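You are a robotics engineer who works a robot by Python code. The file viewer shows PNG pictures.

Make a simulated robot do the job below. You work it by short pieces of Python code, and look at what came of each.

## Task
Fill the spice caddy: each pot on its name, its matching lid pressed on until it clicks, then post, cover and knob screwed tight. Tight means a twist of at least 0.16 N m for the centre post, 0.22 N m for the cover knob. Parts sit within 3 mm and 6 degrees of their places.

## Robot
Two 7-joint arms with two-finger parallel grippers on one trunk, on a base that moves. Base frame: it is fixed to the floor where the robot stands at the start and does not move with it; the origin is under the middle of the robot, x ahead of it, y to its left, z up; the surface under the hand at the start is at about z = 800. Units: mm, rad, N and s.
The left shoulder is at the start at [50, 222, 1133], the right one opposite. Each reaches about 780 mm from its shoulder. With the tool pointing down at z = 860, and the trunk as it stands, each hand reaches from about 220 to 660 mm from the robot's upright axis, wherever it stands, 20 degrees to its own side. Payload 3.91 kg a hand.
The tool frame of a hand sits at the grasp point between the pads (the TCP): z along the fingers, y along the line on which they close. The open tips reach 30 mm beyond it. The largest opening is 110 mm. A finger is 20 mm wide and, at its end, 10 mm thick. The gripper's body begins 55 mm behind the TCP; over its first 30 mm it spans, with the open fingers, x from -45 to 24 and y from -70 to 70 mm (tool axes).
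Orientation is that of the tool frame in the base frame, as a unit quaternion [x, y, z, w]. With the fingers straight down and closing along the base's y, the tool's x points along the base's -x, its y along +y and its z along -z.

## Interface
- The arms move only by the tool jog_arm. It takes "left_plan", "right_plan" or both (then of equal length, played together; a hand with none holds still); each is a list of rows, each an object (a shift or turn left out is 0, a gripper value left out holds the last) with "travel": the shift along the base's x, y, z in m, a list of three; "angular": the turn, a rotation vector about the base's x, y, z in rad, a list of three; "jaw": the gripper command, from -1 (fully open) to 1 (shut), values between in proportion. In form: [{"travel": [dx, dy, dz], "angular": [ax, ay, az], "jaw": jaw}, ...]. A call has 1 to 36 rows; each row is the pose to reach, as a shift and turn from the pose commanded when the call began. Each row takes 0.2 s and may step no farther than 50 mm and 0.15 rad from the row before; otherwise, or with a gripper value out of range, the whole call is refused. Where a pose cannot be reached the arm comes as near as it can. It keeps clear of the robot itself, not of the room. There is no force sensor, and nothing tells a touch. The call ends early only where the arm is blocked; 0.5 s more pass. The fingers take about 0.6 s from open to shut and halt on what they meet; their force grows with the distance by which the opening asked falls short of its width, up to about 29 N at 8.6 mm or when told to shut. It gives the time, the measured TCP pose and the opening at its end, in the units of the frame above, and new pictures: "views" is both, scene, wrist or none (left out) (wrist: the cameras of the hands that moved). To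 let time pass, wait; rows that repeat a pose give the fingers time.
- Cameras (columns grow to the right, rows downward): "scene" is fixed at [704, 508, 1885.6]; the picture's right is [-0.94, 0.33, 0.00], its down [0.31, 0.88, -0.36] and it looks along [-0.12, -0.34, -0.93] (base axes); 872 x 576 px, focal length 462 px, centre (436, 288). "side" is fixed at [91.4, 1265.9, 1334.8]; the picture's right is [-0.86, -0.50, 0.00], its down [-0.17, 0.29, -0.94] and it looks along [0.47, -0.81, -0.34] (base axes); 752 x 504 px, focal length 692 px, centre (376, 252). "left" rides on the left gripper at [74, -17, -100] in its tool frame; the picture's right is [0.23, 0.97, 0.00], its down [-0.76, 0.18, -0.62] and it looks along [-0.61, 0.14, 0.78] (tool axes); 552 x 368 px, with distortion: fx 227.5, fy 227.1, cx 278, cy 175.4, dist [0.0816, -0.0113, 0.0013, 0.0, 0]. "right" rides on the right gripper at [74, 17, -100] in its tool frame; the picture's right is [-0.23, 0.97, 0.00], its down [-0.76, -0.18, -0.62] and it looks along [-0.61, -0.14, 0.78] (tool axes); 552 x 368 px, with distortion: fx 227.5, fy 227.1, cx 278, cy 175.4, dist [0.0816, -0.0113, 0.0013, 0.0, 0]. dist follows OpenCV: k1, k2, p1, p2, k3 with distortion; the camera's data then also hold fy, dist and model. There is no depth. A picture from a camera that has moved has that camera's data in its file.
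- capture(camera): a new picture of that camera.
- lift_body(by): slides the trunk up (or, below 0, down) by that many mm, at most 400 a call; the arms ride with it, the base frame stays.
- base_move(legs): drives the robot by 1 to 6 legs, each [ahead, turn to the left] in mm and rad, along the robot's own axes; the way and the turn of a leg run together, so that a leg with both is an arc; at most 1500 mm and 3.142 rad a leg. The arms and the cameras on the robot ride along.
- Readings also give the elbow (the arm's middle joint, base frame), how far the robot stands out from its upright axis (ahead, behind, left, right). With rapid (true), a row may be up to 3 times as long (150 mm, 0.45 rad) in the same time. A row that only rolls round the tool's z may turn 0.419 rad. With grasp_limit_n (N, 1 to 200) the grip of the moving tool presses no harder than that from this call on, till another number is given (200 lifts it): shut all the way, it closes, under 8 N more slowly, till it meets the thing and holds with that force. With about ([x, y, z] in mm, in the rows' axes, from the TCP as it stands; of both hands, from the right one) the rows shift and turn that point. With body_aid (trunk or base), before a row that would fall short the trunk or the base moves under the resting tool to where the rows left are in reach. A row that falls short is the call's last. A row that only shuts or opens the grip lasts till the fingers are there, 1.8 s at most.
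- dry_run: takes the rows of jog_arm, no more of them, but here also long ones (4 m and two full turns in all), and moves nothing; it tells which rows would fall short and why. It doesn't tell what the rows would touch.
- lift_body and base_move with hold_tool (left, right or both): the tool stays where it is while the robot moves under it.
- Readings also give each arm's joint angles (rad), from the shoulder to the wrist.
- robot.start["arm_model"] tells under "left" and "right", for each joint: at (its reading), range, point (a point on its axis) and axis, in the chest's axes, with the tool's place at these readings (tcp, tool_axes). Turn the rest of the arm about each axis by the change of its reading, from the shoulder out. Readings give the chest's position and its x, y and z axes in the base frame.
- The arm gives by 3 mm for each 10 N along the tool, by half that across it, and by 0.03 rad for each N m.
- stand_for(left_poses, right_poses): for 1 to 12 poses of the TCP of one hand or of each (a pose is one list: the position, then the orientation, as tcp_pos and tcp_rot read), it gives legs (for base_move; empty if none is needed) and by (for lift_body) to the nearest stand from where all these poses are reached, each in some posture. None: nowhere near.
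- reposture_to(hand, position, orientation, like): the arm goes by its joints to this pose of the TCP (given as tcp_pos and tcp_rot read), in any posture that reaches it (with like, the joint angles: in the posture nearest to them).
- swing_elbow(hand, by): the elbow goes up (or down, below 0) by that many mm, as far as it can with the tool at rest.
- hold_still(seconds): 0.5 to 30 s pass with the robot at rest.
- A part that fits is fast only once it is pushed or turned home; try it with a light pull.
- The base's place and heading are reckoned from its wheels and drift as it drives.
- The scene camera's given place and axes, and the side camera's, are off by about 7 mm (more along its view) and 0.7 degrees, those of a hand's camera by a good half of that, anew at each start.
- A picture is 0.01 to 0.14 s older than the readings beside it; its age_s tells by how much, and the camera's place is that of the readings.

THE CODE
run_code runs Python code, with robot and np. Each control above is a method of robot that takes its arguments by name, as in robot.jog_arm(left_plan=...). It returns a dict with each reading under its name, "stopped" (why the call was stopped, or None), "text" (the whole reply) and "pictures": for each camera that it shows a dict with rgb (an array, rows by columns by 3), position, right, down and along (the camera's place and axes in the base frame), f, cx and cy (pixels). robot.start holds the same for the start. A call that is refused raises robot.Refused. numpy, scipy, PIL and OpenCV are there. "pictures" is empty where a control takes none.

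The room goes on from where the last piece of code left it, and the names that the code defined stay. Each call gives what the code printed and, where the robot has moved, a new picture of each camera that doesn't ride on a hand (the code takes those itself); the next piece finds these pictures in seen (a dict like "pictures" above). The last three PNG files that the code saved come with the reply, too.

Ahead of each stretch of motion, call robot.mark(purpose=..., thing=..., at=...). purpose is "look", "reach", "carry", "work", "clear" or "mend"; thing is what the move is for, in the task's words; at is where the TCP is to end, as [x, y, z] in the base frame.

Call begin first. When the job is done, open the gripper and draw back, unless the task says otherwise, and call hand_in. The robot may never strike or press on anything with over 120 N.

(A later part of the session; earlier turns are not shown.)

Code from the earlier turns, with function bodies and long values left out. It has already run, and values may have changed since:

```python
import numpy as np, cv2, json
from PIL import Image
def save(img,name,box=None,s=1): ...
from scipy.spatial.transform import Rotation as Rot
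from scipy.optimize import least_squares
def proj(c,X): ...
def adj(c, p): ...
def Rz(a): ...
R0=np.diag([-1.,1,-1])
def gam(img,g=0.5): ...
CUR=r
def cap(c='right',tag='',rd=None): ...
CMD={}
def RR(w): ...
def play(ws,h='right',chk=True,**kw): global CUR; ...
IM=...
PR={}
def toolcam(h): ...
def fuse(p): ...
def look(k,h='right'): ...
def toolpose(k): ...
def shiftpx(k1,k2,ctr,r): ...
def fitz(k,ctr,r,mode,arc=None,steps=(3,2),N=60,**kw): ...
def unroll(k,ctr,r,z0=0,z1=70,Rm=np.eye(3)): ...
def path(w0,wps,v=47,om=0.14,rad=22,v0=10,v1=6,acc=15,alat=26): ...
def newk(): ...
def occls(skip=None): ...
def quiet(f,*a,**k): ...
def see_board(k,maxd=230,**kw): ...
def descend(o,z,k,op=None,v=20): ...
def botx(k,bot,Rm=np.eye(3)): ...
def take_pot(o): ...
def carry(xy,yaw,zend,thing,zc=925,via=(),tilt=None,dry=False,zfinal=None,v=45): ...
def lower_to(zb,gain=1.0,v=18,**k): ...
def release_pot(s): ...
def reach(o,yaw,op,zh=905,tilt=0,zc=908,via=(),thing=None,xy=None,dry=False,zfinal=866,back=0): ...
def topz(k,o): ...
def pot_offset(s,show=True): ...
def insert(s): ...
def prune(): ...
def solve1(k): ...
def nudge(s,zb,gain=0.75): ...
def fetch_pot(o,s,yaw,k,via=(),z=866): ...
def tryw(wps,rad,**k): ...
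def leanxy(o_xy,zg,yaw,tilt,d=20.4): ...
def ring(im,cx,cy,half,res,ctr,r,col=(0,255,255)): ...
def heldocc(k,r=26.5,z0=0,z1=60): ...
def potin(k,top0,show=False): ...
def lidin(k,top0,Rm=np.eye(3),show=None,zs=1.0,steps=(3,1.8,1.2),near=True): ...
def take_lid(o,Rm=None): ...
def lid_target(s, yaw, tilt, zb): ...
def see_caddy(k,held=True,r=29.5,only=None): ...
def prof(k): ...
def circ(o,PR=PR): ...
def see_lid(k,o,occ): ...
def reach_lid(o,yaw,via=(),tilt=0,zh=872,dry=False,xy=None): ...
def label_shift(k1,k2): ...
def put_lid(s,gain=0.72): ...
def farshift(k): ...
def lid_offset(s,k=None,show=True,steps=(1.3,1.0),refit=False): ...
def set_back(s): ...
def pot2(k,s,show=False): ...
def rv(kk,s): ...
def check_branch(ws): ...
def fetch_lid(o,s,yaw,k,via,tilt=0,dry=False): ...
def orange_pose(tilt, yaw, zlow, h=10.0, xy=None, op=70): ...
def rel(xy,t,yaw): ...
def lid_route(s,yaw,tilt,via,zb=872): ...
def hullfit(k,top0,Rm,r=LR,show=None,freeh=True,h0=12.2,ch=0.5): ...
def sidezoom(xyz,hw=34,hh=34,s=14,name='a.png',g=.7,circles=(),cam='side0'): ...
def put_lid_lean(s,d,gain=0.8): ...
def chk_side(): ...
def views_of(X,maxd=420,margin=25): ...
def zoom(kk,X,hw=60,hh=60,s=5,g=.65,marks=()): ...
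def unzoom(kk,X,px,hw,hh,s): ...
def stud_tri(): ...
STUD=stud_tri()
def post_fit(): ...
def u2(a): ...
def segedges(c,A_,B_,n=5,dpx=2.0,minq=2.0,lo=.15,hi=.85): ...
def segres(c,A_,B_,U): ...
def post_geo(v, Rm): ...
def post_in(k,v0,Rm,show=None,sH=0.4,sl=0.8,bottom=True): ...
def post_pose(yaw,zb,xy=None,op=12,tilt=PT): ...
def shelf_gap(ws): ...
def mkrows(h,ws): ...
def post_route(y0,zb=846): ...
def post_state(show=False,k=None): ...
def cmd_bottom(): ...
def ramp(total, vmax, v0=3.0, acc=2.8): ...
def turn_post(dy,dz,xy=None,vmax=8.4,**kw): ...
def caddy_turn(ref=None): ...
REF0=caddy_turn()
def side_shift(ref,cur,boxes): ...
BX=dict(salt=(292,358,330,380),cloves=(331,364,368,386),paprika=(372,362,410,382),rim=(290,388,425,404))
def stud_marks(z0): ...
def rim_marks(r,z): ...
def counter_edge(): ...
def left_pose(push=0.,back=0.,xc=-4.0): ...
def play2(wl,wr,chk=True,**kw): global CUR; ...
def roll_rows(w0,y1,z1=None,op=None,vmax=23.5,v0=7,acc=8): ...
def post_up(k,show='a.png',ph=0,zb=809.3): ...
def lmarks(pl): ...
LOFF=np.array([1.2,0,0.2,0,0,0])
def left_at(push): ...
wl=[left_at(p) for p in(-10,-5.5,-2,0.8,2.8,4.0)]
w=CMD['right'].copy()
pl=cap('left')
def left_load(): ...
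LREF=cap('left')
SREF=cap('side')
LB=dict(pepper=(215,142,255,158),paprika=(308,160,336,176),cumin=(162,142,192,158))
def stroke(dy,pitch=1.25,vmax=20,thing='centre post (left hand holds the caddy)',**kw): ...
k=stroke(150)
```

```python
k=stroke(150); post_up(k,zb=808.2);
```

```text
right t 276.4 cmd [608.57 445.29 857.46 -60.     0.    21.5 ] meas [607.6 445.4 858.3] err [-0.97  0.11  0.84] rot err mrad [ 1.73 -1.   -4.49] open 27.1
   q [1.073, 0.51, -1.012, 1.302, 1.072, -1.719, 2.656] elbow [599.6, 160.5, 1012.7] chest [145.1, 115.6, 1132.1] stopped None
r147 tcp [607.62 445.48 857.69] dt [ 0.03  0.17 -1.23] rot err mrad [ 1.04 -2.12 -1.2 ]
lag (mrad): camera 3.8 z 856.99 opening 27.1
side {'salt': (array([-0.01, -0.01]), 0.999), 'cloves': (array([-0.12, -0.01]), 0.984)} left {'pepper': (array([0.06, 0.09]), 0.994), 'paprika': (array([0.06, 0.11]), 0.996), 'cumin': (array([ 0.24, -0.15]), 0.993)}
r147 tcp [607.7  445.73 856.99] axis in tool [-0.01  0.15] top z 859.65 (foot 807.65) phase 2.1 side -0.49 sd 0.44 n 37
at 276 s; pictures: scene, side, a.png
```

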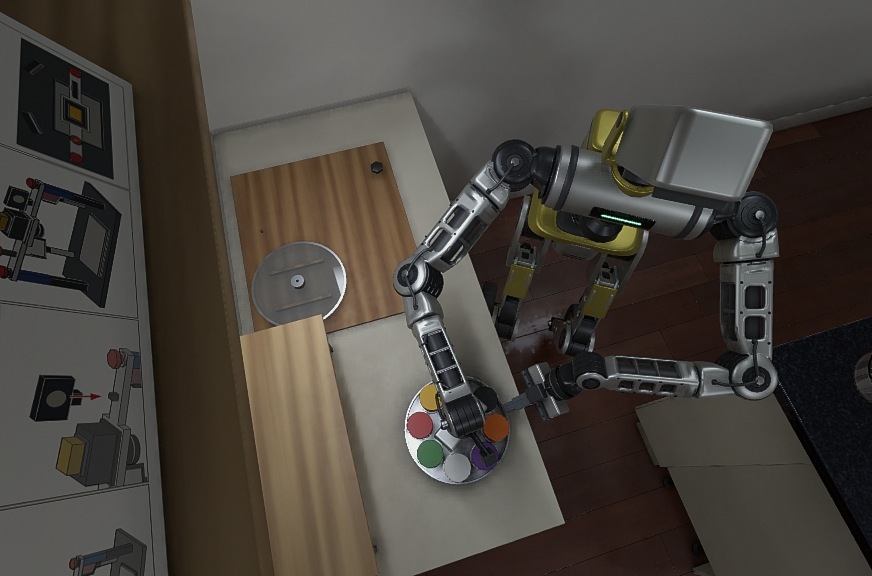

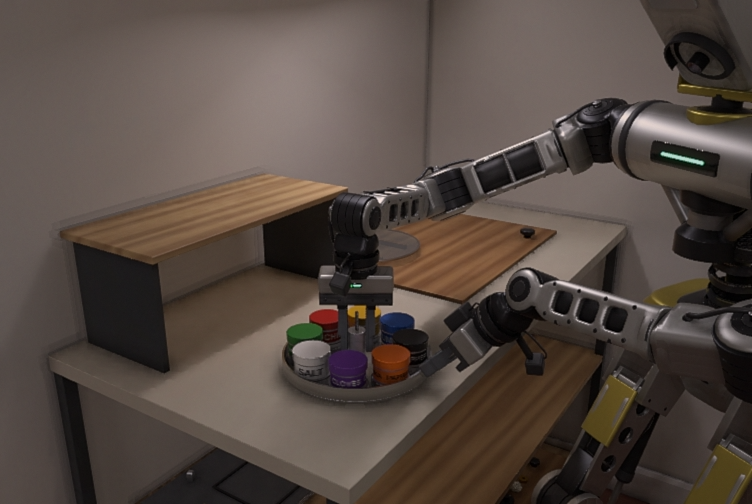

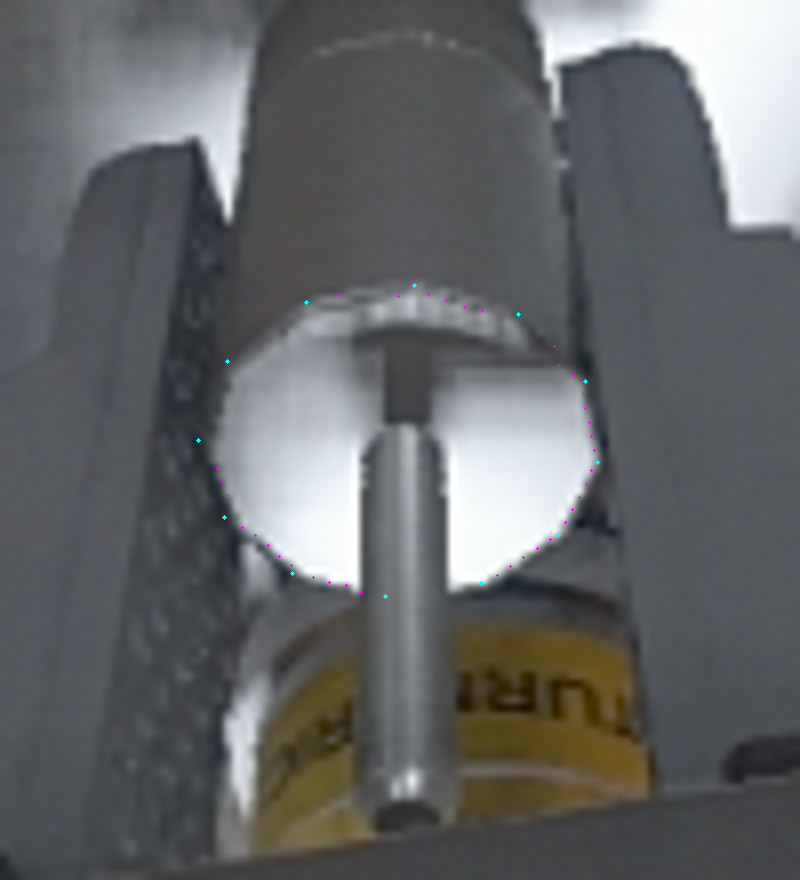

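```python
def regrip(y1,op_open,op_shut,thing='centre post (left hand holds the caddy)'):
    w=CMD['right'].copy(); o=w.copy(); o[5]=op_open; ws=[o]+roll_rows(o,y1); c_=ws[-1].copy(); c_[5]=op_shut
    robot.mark(purpose='work',thing=thing,at=[float(x) for x in c_[:3]]); play(ws+[ws[-1].copy()*[1,1,1,1,1,0]+[0,0,0,0,0,op_shut]])
regrip(240,42,21.5); k=stroke(180); post_up(k,zb=807.5);
```

```text
right t 281.1 cmd [608.57 445.29 857.46 240.     0.    21.5 ] meas [607.9 444.9 857.6] err [-0.67 -0.39  0.14] rot err mrad [-1.73 -1.    4.49] open 27.8
   q [1.325, 0.585, -1.445, 1.3, 1.375, -1.508, -2.51] elbow [619.1, 158.6, 1072.1] chest [144.4, 117.5, 1131.0] stopped None
right t 283.8 cmd [608.57 445.29 856.83  60.     0.    21.5 ] meas [607.8 445.5 858.3] err [-0.77  0.21  1.47] rot err mrad [3.47 2.   2.76] open 27.8
   q [1.192, 0.562, -1.232, 1.3, 1.23, -1.602, 0.604] elbow [613.8, 155.7, 1043.4] chest [143.7, 116.5, 1134.5] stopped None
r148 tcp [607.98 445.97 857.7 ] dt [ 0.36  0.93 -1.2 ] rot err mrad [1.07 1.14 2.16]
lag (mrad): camera 4.5 z 857.6 opening 27.8
side {'salt': (array([-0.05, -0.02]), 0.998), 'cloves': (array([-0.06, -0.03]), 0.994)} left {'pepper': (array([0.07, 0.01]), 0.997), 'paprika': (array([0.07, 0.08]), 0.996), 'cumin': (array([ 0.28, -0.19]), 0.991)}
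r148 tcp [607.8 446.  857.6] axis in tool [ 0.13 -0.19] top z 859.97 (foot 807.97) phase 0.4 side 0.12 sd 0.40 n 45
at 284 s; pictures: scene, side, a.png
```

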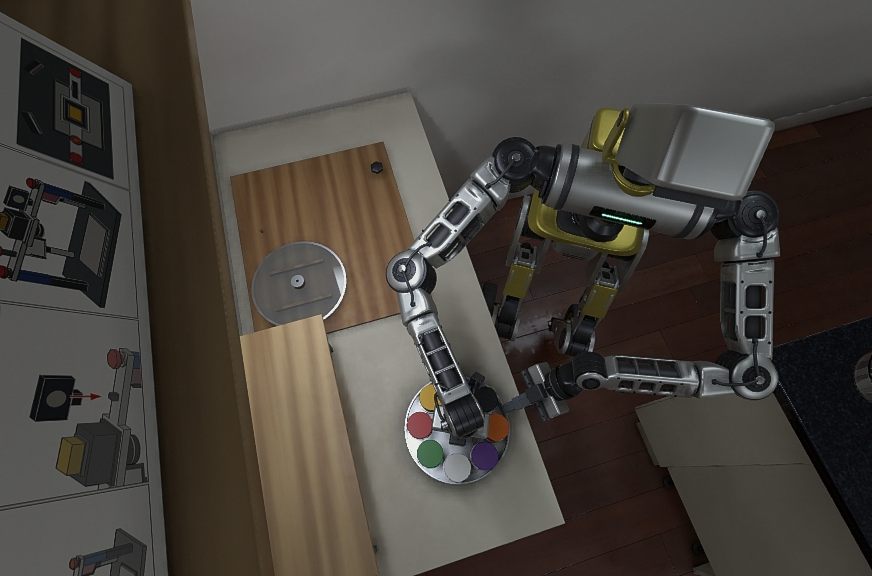

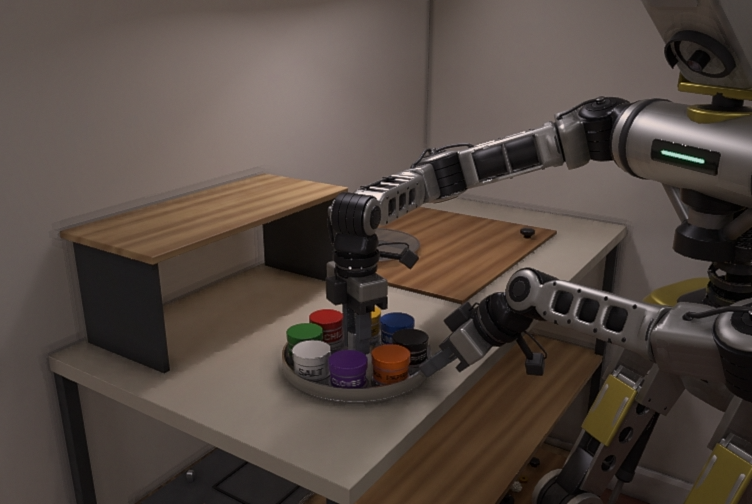

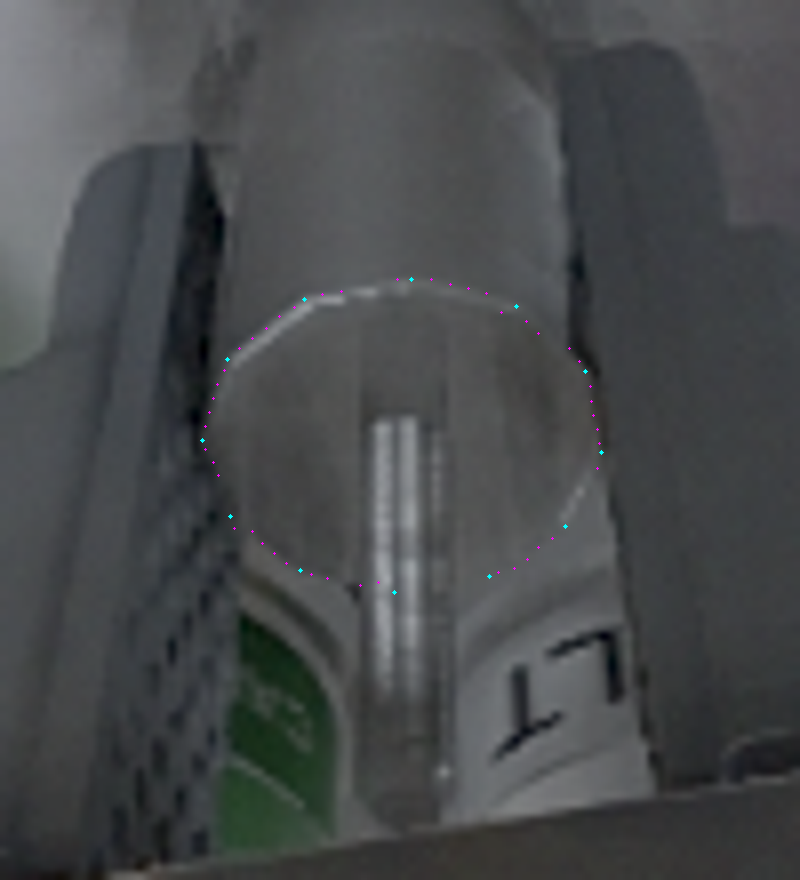

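```python
k=stroke(120); post_up(k,zb=807.4);
```

```text
right t 286.0 cmd [608.57 445.29 856.42 -60.     0.    21.5 ] meas [607.8 445.5 857.9] err [-0.77  0.21  1.48] rot err mrad [ 0.73 -2.73 -7.22] open 27.8
   q [1.077, 0.511, -1.019, 1.302, 1.075, -1.716, 2.66] elbow [601.3, 158.2, 1013.5] chest [145.1, 117.4, 1131.6] stopped None
r149 tcp [607.55 445.03 857.86] dt [-0.49 -0.94 -0.09] rot err mrad [-2.2  -2.43 -4.7 ]
lag (mrad): camera -1.7 z 857.14 opening 27.8
side {'salt': (array([-0.06, -0.04]), 0.998), 'cloves': (array([-0.11, -0.04]), 0.984)} left {'pepper': (array([0.08, 0.1 ]), 0.994), 'paprika': (array([0.07, 0.12]), 0.996), 'cumin': (array([ 0.26, -0.1 ]), 0.992)}
r149 tcp [607.99 445.82 857.14] axis in tool [ 0.13 -0.11] top z 858.68 (foot 806.68) phase 1.7 side -0.07 sd 0.40 n 37
at 286 s; pictures: scene, side, a.png
```

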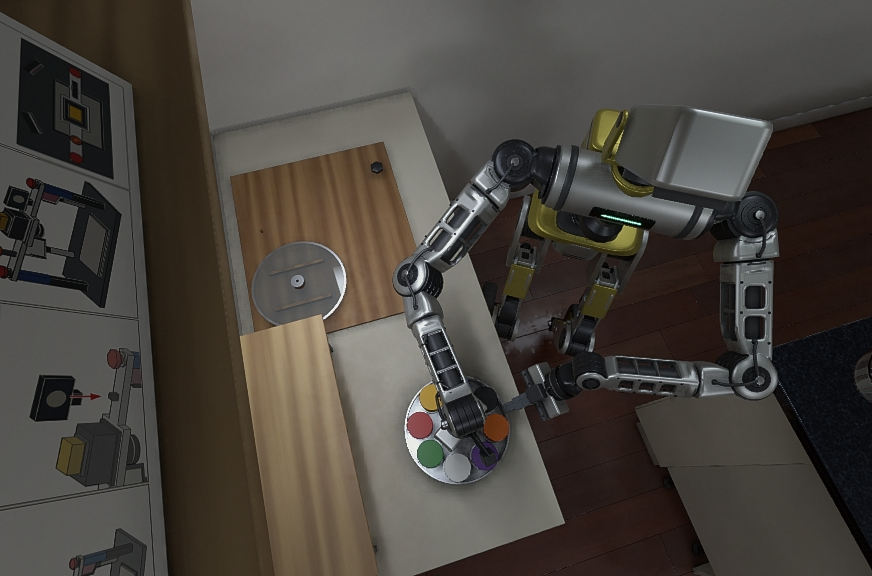

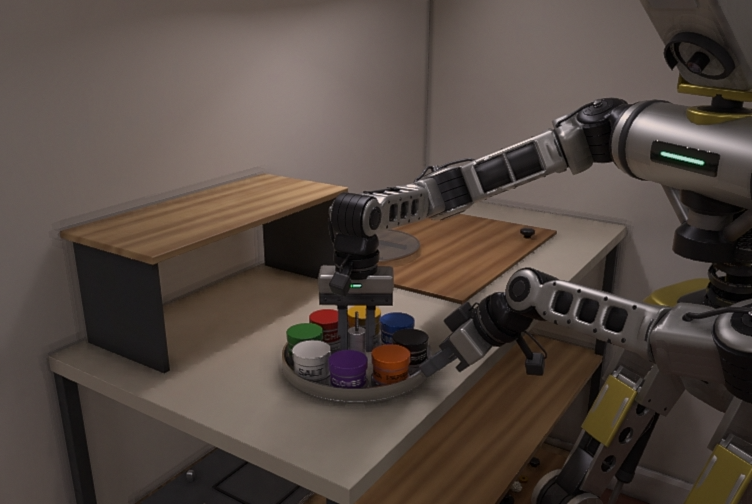

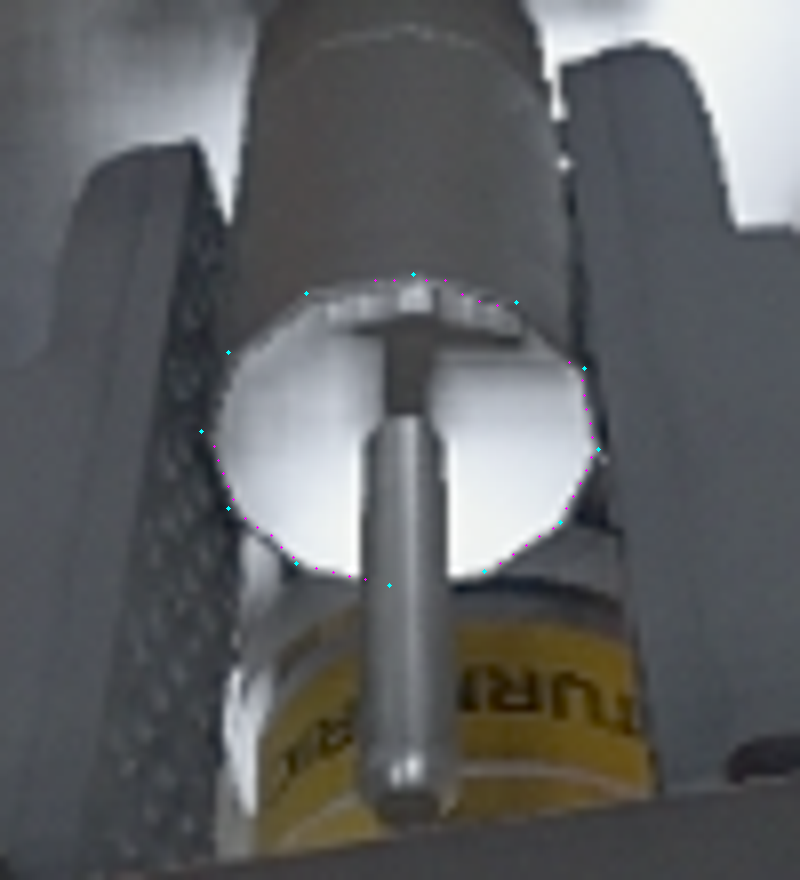

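```python
regrip(240,42,21.5); k=stroke(150); post_up(k,zb=806.9);
```

```text
right t 290.6 cmd [608.57 445.29 856.42 240.     0.    21.5 ] meas [607.4 444.4 856.9] err [-1.17 -0.89  0.48] rot err mrad [-3.73  2.46  4.49] open 27.4
   q [1.312, 0.585, -1.435, 1.3, 1.368, -1.51, -2.513] elbow [620.5, 159.9, 1070.6] chest [144.9, 117.2, 1131.8] stopped None
right t 292.9 cmd [608.57 445.29 855.9   90.     0.    21.5 ] meas [608.  445.7 857.2] err [-0.57  0.41  1.3 ] rot err mrad [ 1.41  1.41 -2.83] open 27.4
   q [1.213, 0.565, -1.262, 1.297, 1.253, -1.59, 0.089] elbow [613.7, 158.8, 1046.6] chest [145.0, 117.5, 1131.1] stopped None
r150 tcp [607.84 446.63 856.72] dt [-0.32  1.86 -0.95] rot err mrad [ 2.16  0.74 -3.4 ]
lag (mrad): camera 0.7 z 856.54 opening 27.4
side {'salt': (array([-0.09, -0.01]), 0.996), 'cloves': (array([-0.1 , -0.05]), 0.99)} left {'pepper': (array([0.09, 0.09]), 0.996), 'paprika': (array([0.04, 0.14]), 0.995), 'cumin': (array([ 0.27, -0.1 ]), 0.992)}
r150 tcp [608.05 446.74 856.54] axis in tool [1.   0.16] top z 858.61 (foot 806.61) phase 1.4 side -0.16 sd 0.27 n 55
at 293 s; pictures: scene, side, a.png
```

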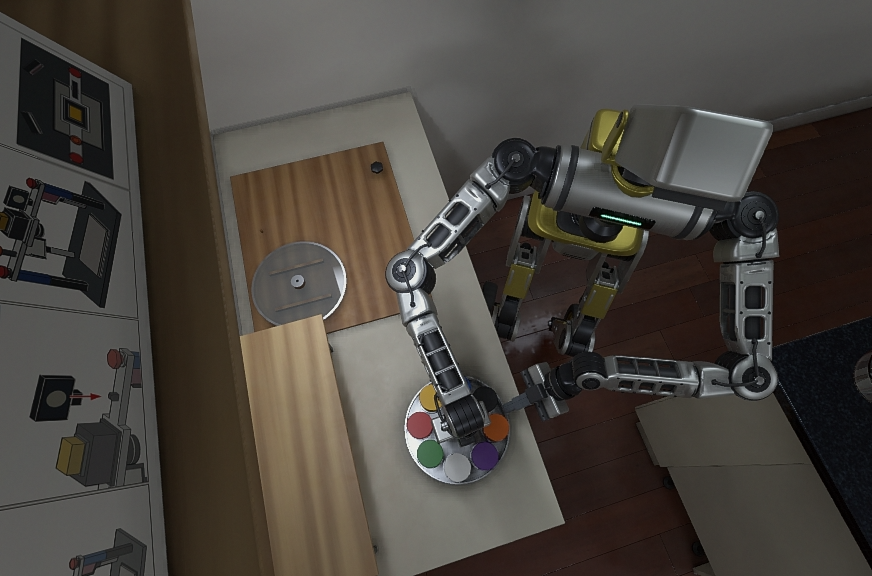

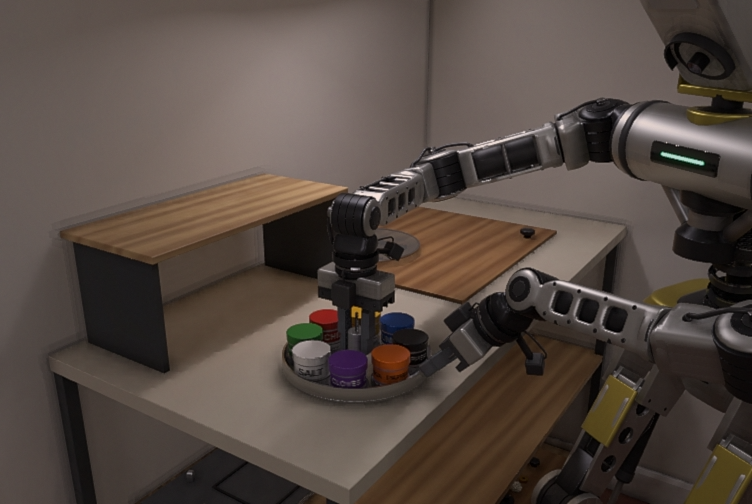

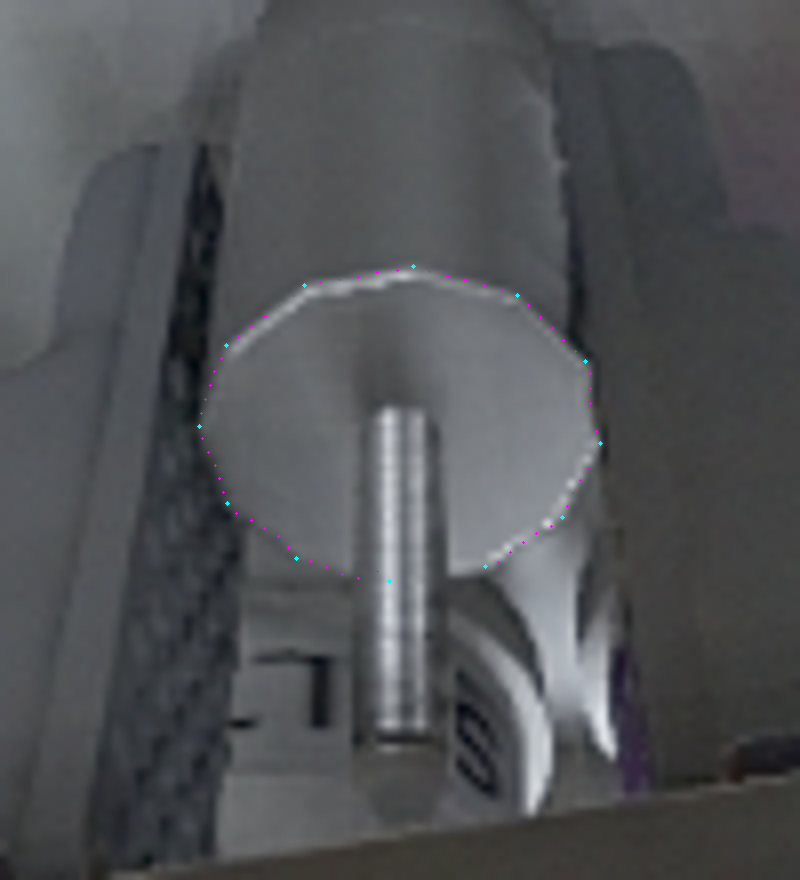

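```python
k=stroke(90,vmax=15); post_up(k,zb=806.4);
```

```text
right t 294.8 cmd [608.57 445.29 855.58   0.     0.    21.5 ] meas [609.3 445.9 855.6] err [0.73 0.61 0.02] rot err mrad [ 0. -4. -4.] open 27.4
   q [1.138, 0.541, -1.136, 1.297, 1.157, -1.653, 1.637] elbow [606.4, 156.3, 1033.1] chest [145.4, 116.1, 1132.3] stopped None
r151 tcp [609.46 446.2  855.96] dt [0.32 0.6  0.73] rot err mrad [ 0.46 -4.53 -1.91]
lag (mrad): camera 0.1 z 856.11 opening 27.4
side {'salt': (array([-0.07, -0.02]), 0.997), 'cloves': (array([-0.  , -0.06]), 0.985)} left {'pepper': (array([0.09, 0.14]), 0.995), 'paprika': (array([0.06, 0.11]), 0.996), 'cumin': (array([ 0.25, -0.03]), 0.992)}
r151 tcp [608.8  445.7  856.11] axis in tool [1.15 0.15] top z 858.51 (foot 806.51) phase 3.2 side -0.14 sd 0.47 n 50
at 295 s; pictures: scene, side, a.png
```

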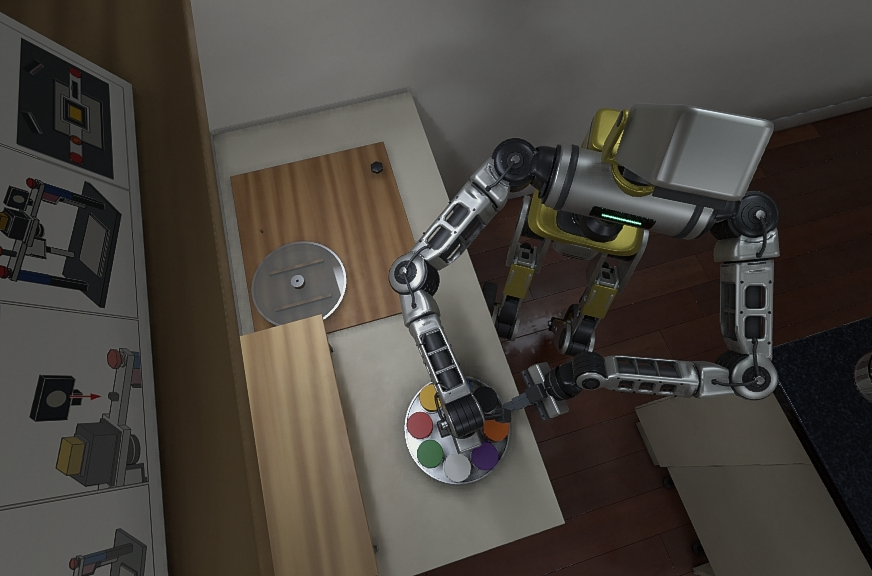

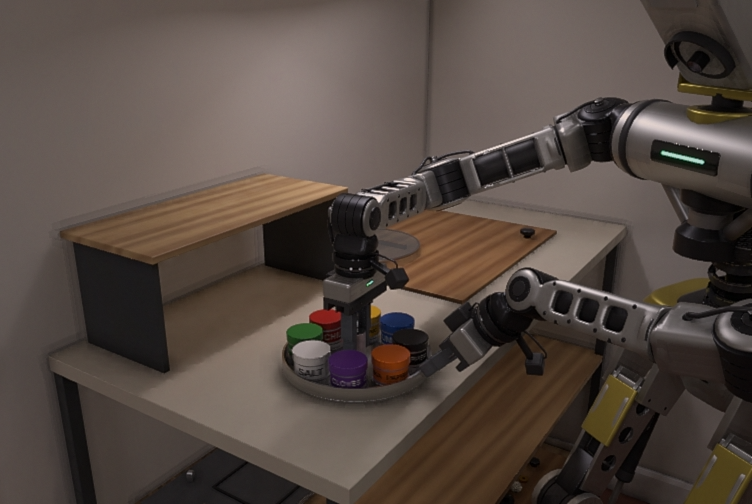

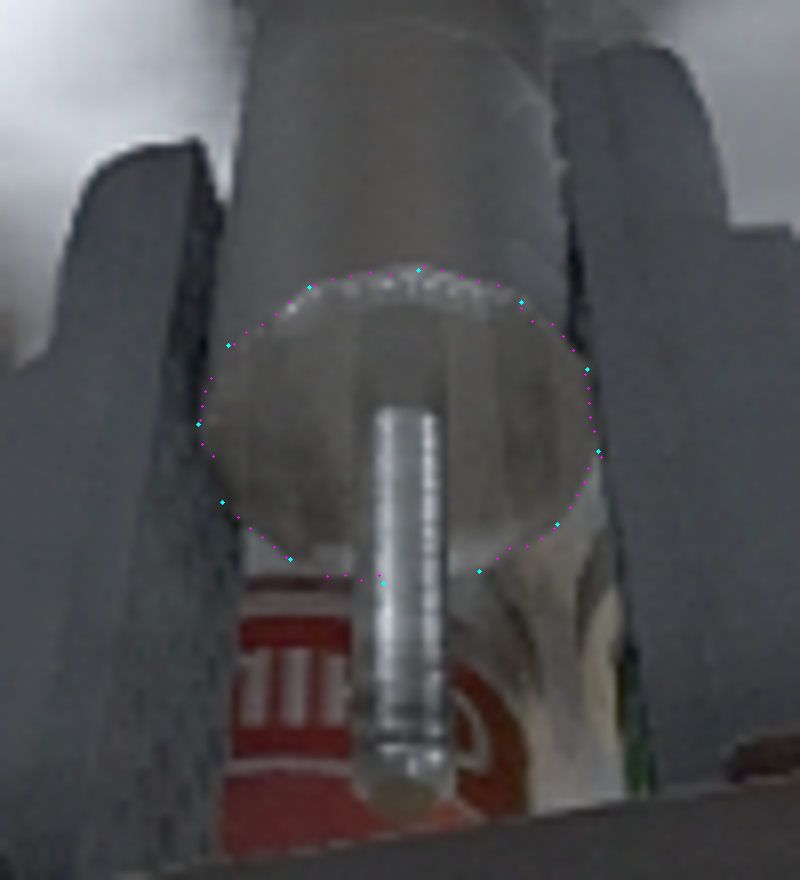

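```python
k=stroke(70,vmax=13); post_up(k,zb=806.1);
```

```text
right t 296.5 cmd [608.57 445.29 855.34 -70.     0.    21.5 ] meas [609.1 444.4 856.6] err [ 0.53 -0.89  1.26] rot err mrad [-2.29 -3.28 -0.87] open 27.4
   q [1.077, 0.513, -1.026, 1.3, 1.077, -1.712, 2.829] elbow [602.6, 161.0, 1016.9] chest [145.6, 116.2, 1131.9] stopped None
r152 tcp [608.33 444.57 856.48] dt [-1.55  0.34 -0.25] rot err mrad [-4.47 -1.93  2.4 ]
lag (mrad): camera 3.6 z 855.9 opening 27.4
side {'salt': (array([-0.05, -0.05]), 0.998), 'cloves': (array([-0.15, -0.05]), 0.979)} left {'pepper': (array([0.06, 0.14]), 0.995), 'paprika': (array([0.1 , 0.16]), 0.995), 'cumin': (array([ 0.24, -0.04]), 0.993)}
r152 tcp [608.11 444.98 855.9 ] axis in tool [1.08 0.05] top z 857.31 (foot 805.31) phase -6.2 side -0.11 sd 0.38 n 48
at 296 s; pictures: scene, side, a.png
```

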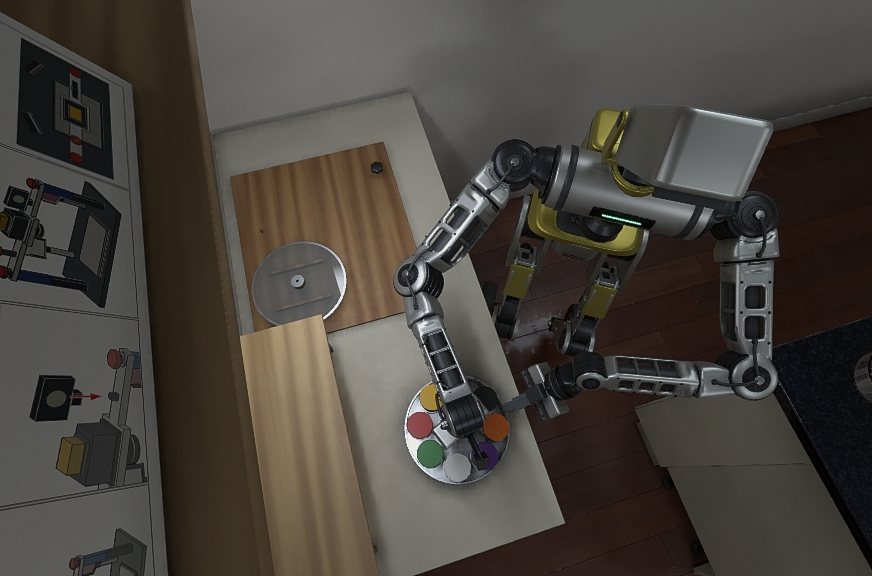

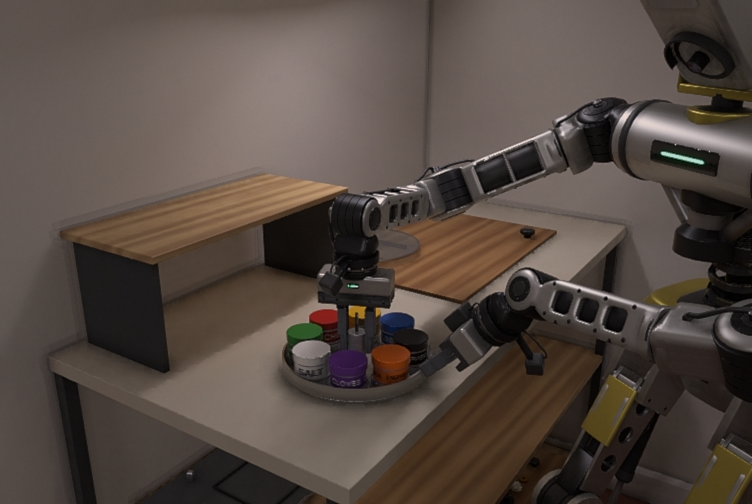

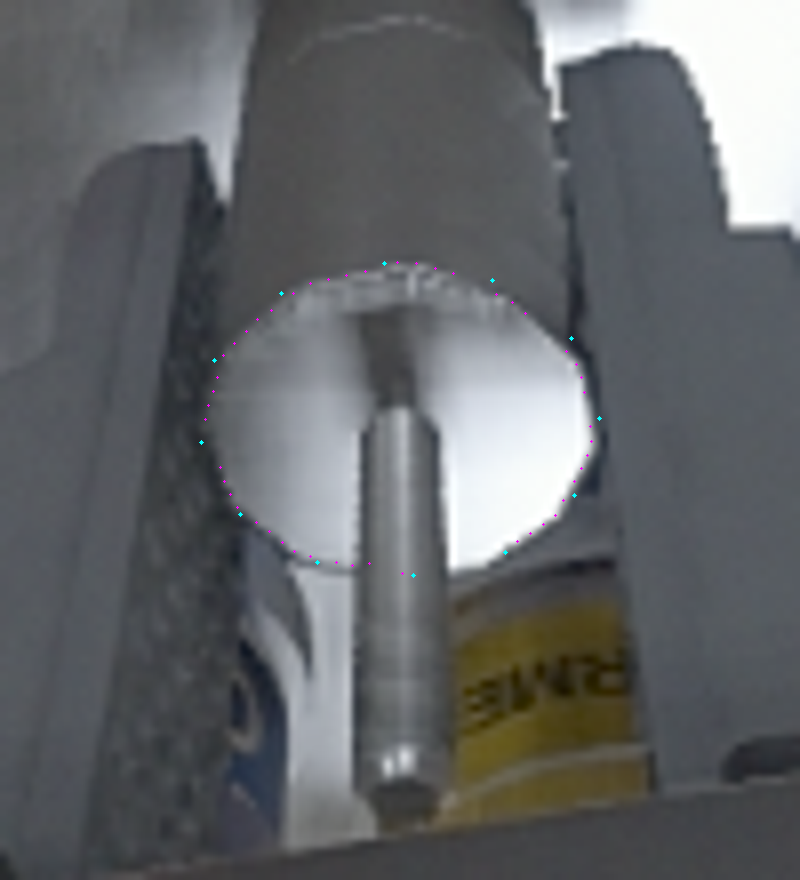

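```python
regrip(200,42,21.5); k=stroke(80,vmax=13); post_up(k,zb=806.0);
```

```text
right t 300.8 cmd [608.57 445.29 855.34 200.     0.    21.5 ] meas [608.6 445.6 855.6] err [0.03 0.31 0.26] rot err mrad [ 1.04 -5.91  0.63] open 27.4
   q [1.293, 0.583, -1.405, 1.306, 1.342, -1.52, -1.808] elbow [617.3, 157.6, 1064.1] chest [144.8, 116.8, 1132.1] stopped None
right t 302.9 cmd [608.57 445.29 855.06 120.     0.    21.5 ] meas [607.6 446.5 854.9] err [-0.97  1.21 -0.16] rot err mrad [-2.73 -0.73 -0.03] open 27.4
   q [1.23, 0.569, -1.302, 1.297, 1.274, -1.569, -0.429] elbow [615.0, 159.8, 1051.9] chest [145.4, 117.2, 1134.6] stopped None
r153 tcp [607.81 446.9  854.87] dt [ 0.43  0.79 -0.07] rot err mrad [-0.39 -1.7  -0.81]
lag (mrad): camera -0.1 z 854.99 opening 27.4
side {'salt': (array([-0.09, -0.04]), 0.996), 'cloves': (array([-0.13, -0.1 ]), 0.981)} left {'pepper': (array([0.13, 0.05]), 0.997), 'paprika': (array([0.09, 0.16]), 0.994), 'cumin': (array([ 0.35, -0.16]), 0.99)}
r153 tcp [607.32 446.33 854.99] axis in tool [ 0.69 -0.14] top z 857.50 (foot 805.50) phase 0.8 side 0.30 sd 0.19 n 52
at 303 s; pictures: scene, side, a.png
```

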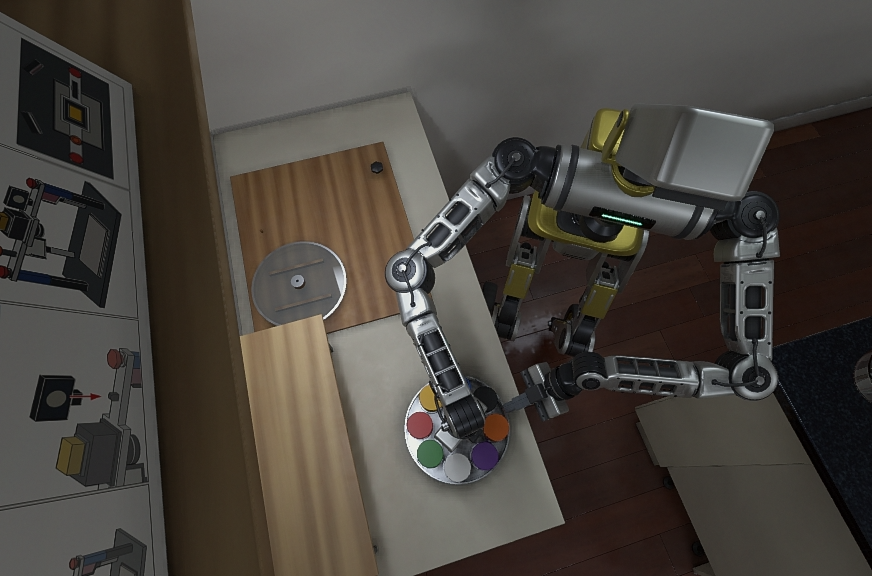

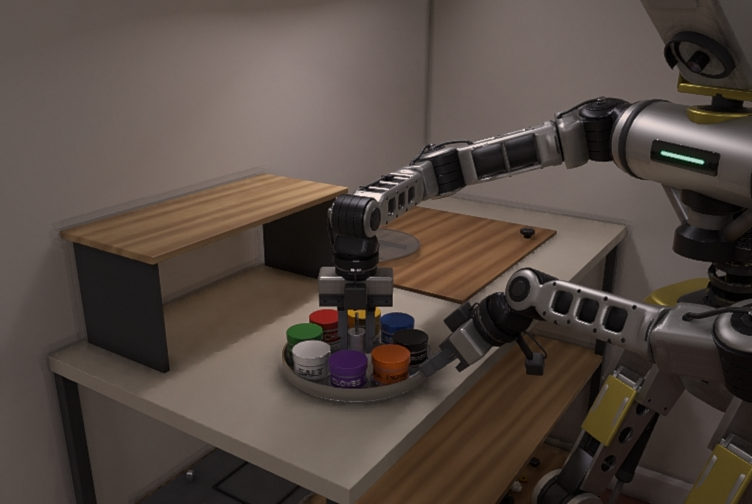

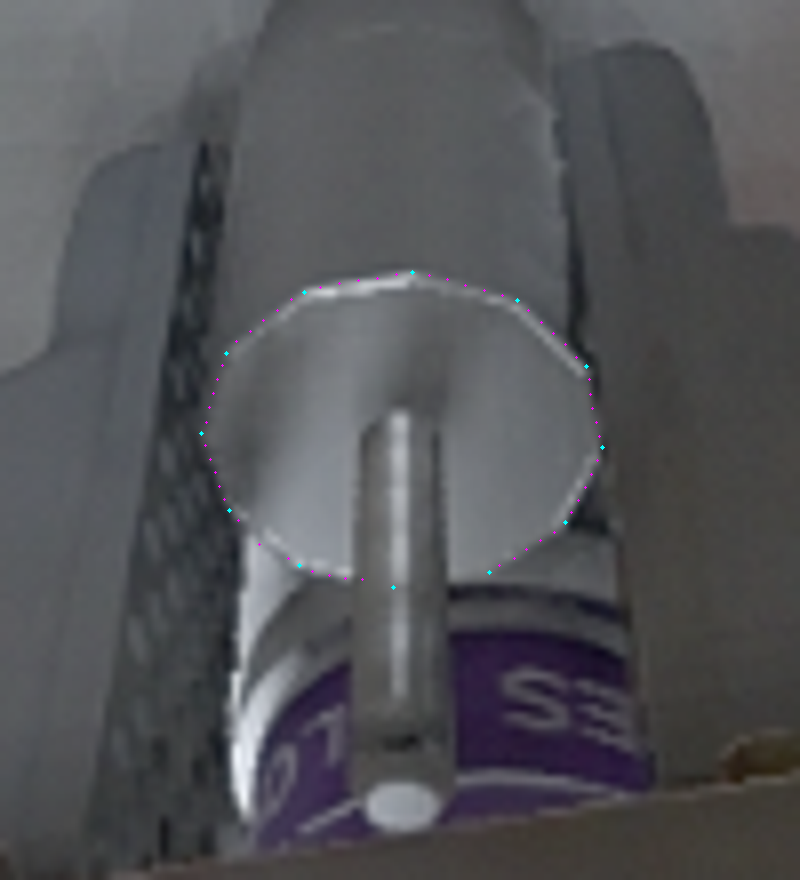

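```python
k=stroke(100,vmax=15); post_up(k,zb=805.4);
```

```text
right t 305.1 cmd [608.57 445.29 854.72  20.     0.    21.5 ] meas [608.4 445.1 855.3] err [-0.17 -0.19  0.58] rot err mrad [-0.35  1.97 -7.26] open 27.4
   q [1.155, 0.548, -1.173, 1.295, 1.185, -1.632, 1.295] elbow [612.6, 157.0, 1039.2] chest [145.6, 117.1, 1134.7] stopped None
r154 tcp [608.96 445.85 855.28] dt [ 1.12  1.49 -0.04] rot err mrad [-0.18  0.47 -3.59]
lag (mrad): camera -3.5 z 854.84 opening 27.4
side {'salt': (array([-0.06, -0.04]), 0.997), 'cloves': (array([-0.05, -0.09]), 0.977)} left {'pepper': (array([0.09, 0.12]), 0.995), 'paprika': (array([0.09, 0.19]), 0.994), 'cumin': (array([ 0.36, -0.06]), 0.991)}
r154 tcp [608.73 445.98 854.84] axis in tool [0.8  0.15] top z 857.89 (foot 805.89) phase 0.8 side -0.29 sd 0.52 n 46
at 305 s; pictures: scene, side, a.png
```

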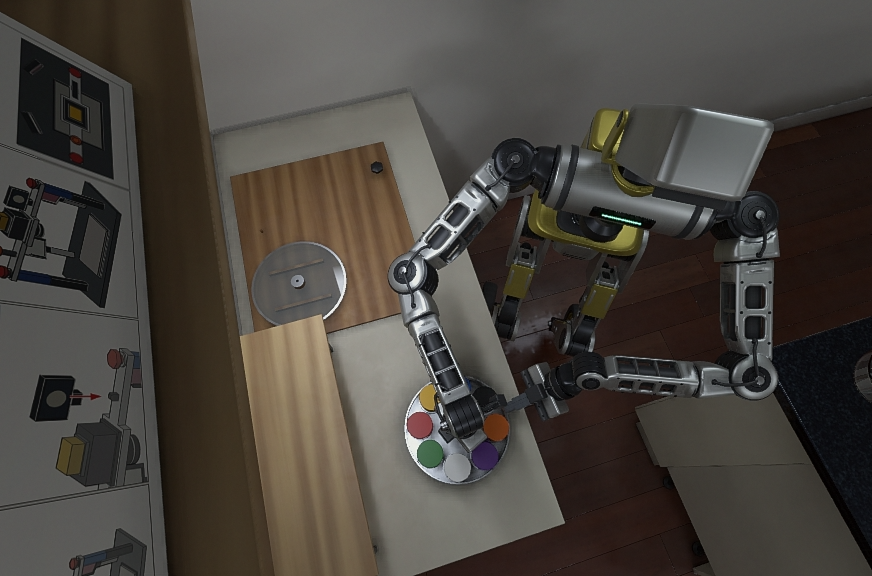

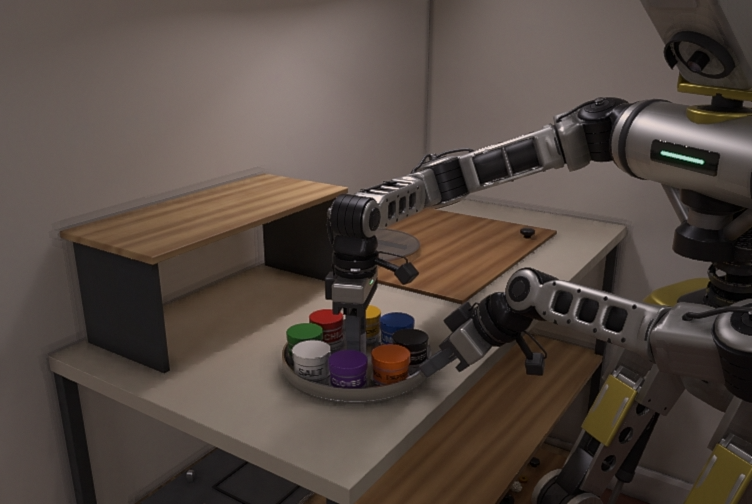

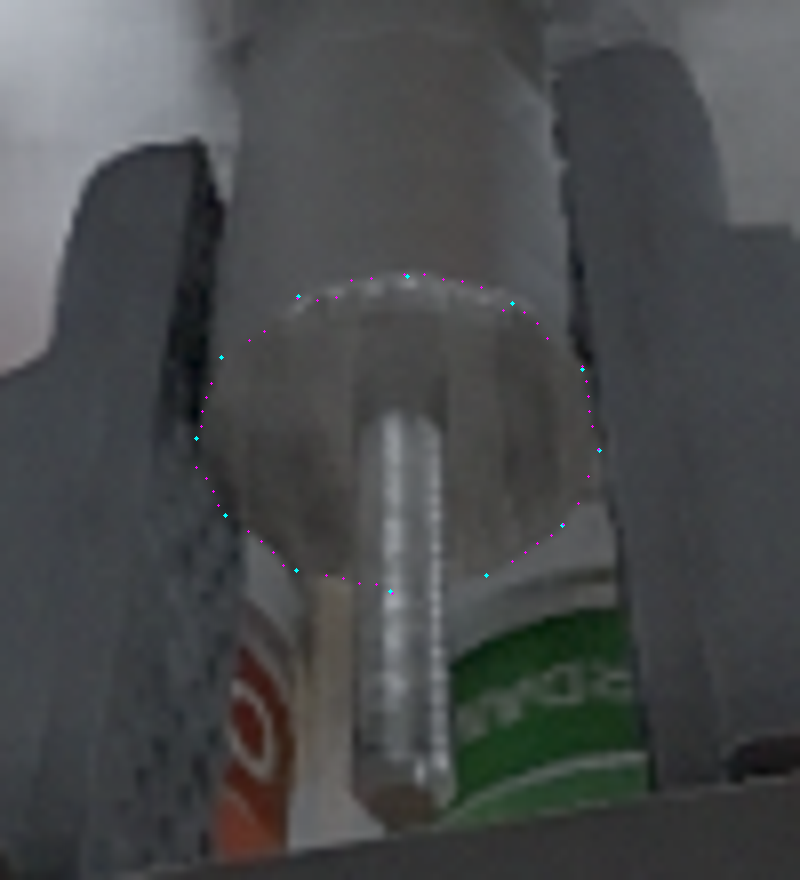

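```python
k=stroke(90,vmax=14); post_up(k,zb=805.2);
```

```text
right t 307.1 cmd [608.57 445.29 854.4  -70.     0.    21.5 ] meas [607.9 445.4 854.3] err [-0.67  0.11 -0.1 ] rot err mrad [0.   0.   6.34] open 27.6
   q [1.075, 0.511, -1.026, 1.295, 1.077, -1.705, 2.82] elbow [601.3, 160.6, 1013.9] chest [145.3, 117.1, 1134.3] stopped None
r155 tcp [608.04 446.47 854.55] dt [0.27 2.15 0.51] rot err mrad [ 0.04 -0.94  7.95]
lag (mrad): camera 12.6 z 854.61 opening 27.6
side {'salt': (array([-0.05, -0.06]), 0.997), 'cloves': (array([-0.12, -0.09]), 0.977)} left {'pepper': (array([0.1 , 0.13]), 0.994), 'paprika': (array([0.12, 0.17]), 0.994), 'cumin': (array([ 0.36, -0.1 ]), 0.991)}
r155 tcp [607.48 446.59 854.61] axis in tool [-0.86  0.14] top z 856.47 (foot 804.47) phase 2.9 side -0.03 sd 0.43 n 48
at 307 s; pictures: scene, side, a.png
```

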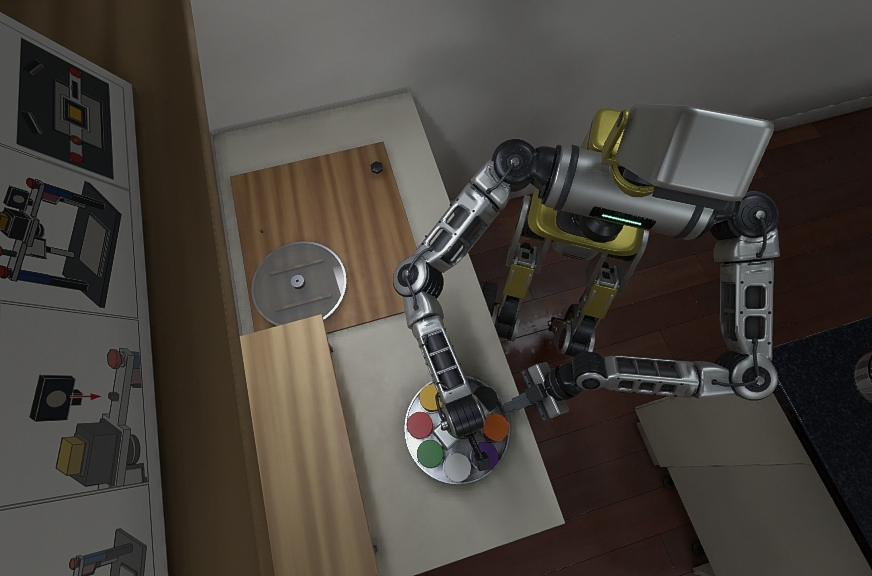

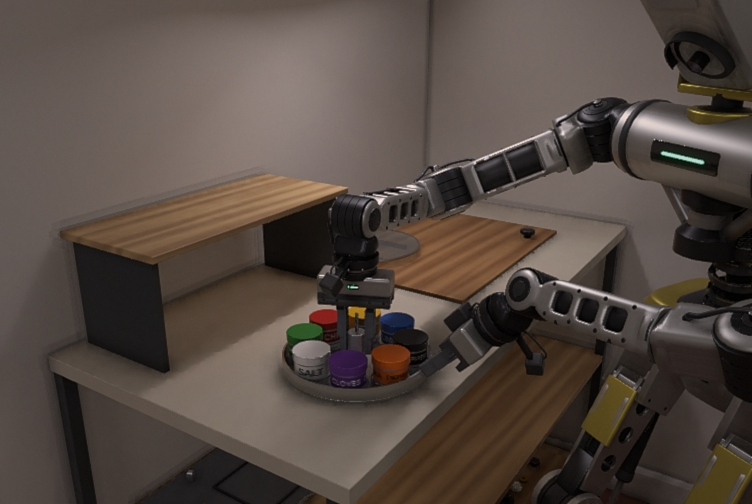

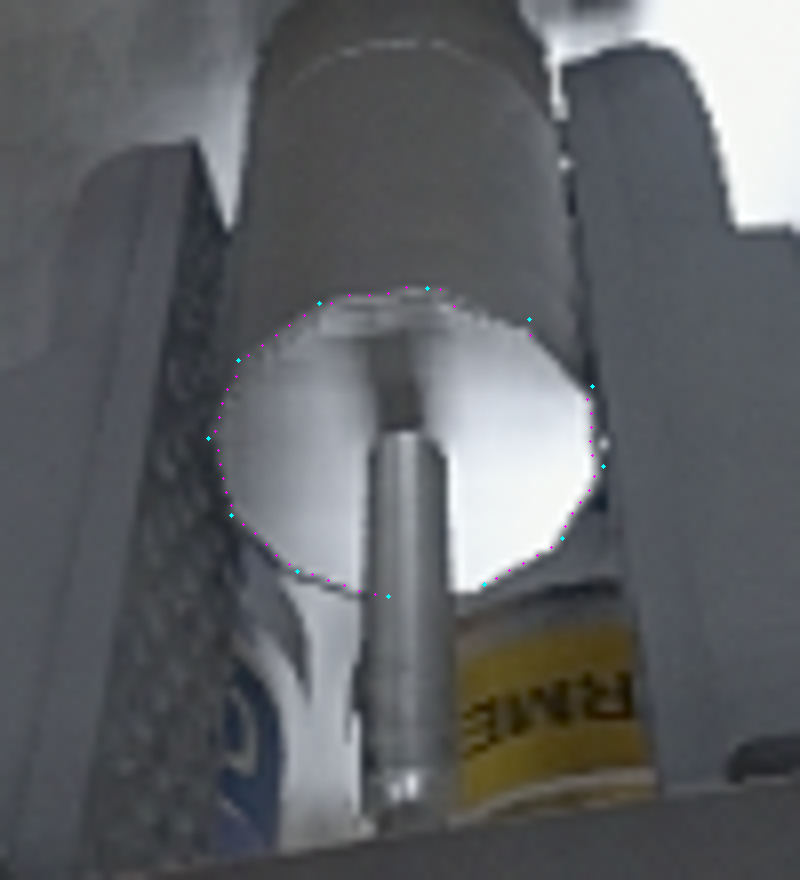

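```python
k0=k; k=stroke(8,pitch=0,vmax=4); post_up(k,zb=805.2,ph=8,show=None)
box=(230,120,330,230); save(np.hstack([np.array(Image.fromarray(gam(IM[q]['rgb'],.7)).crop(box).resize((700,770),Image.BICUBIC)) for q in(k0,k)]),'a.png')
```

```text
right t 307.8 cmd [608.57 445.29 854.4  -78.     0.    21.5 ] meas [608.2 444.9 854.3] err [-0.37 -0.39 -0.1 ] rot err mrad [0.   0.   8.75] open 27.6
   q [1.063, 0.506, -1.004, 1.297, 1.061, -1.716, 2.953] elbow [598.6, 161.5, 1011.5] chest [145.3, 117.0, 1134.3] stopped None
r156 tcp [607.93 445.31 854.36] dt [-0.53  0.82  0.13] rot err mrad [0.97 0.93 8.47]
lag (mrad): camera 8.5 z 854.65 opening 27.6
side {'salt': (array([-0.07, -0.06]), 0.995), 'cloves': (array([-0.18, -0.08]), 0.965)} left {'pepper': (array([0.09, 0.14]), 0.994), 'paprika': (array([0.1 , 0.16]), 0.995), 'cumin': (array([ 0.32, -0.1 ]), 0.99)}
r156 tcp [607.82 446.05 854.65] axis in tool [-0.33  0.03] top z 856.73 (foot 804.73) phase -5.7 side -0.24 sd 0.37 n 53
at 308 s; pictures: scene, side, a.png
```

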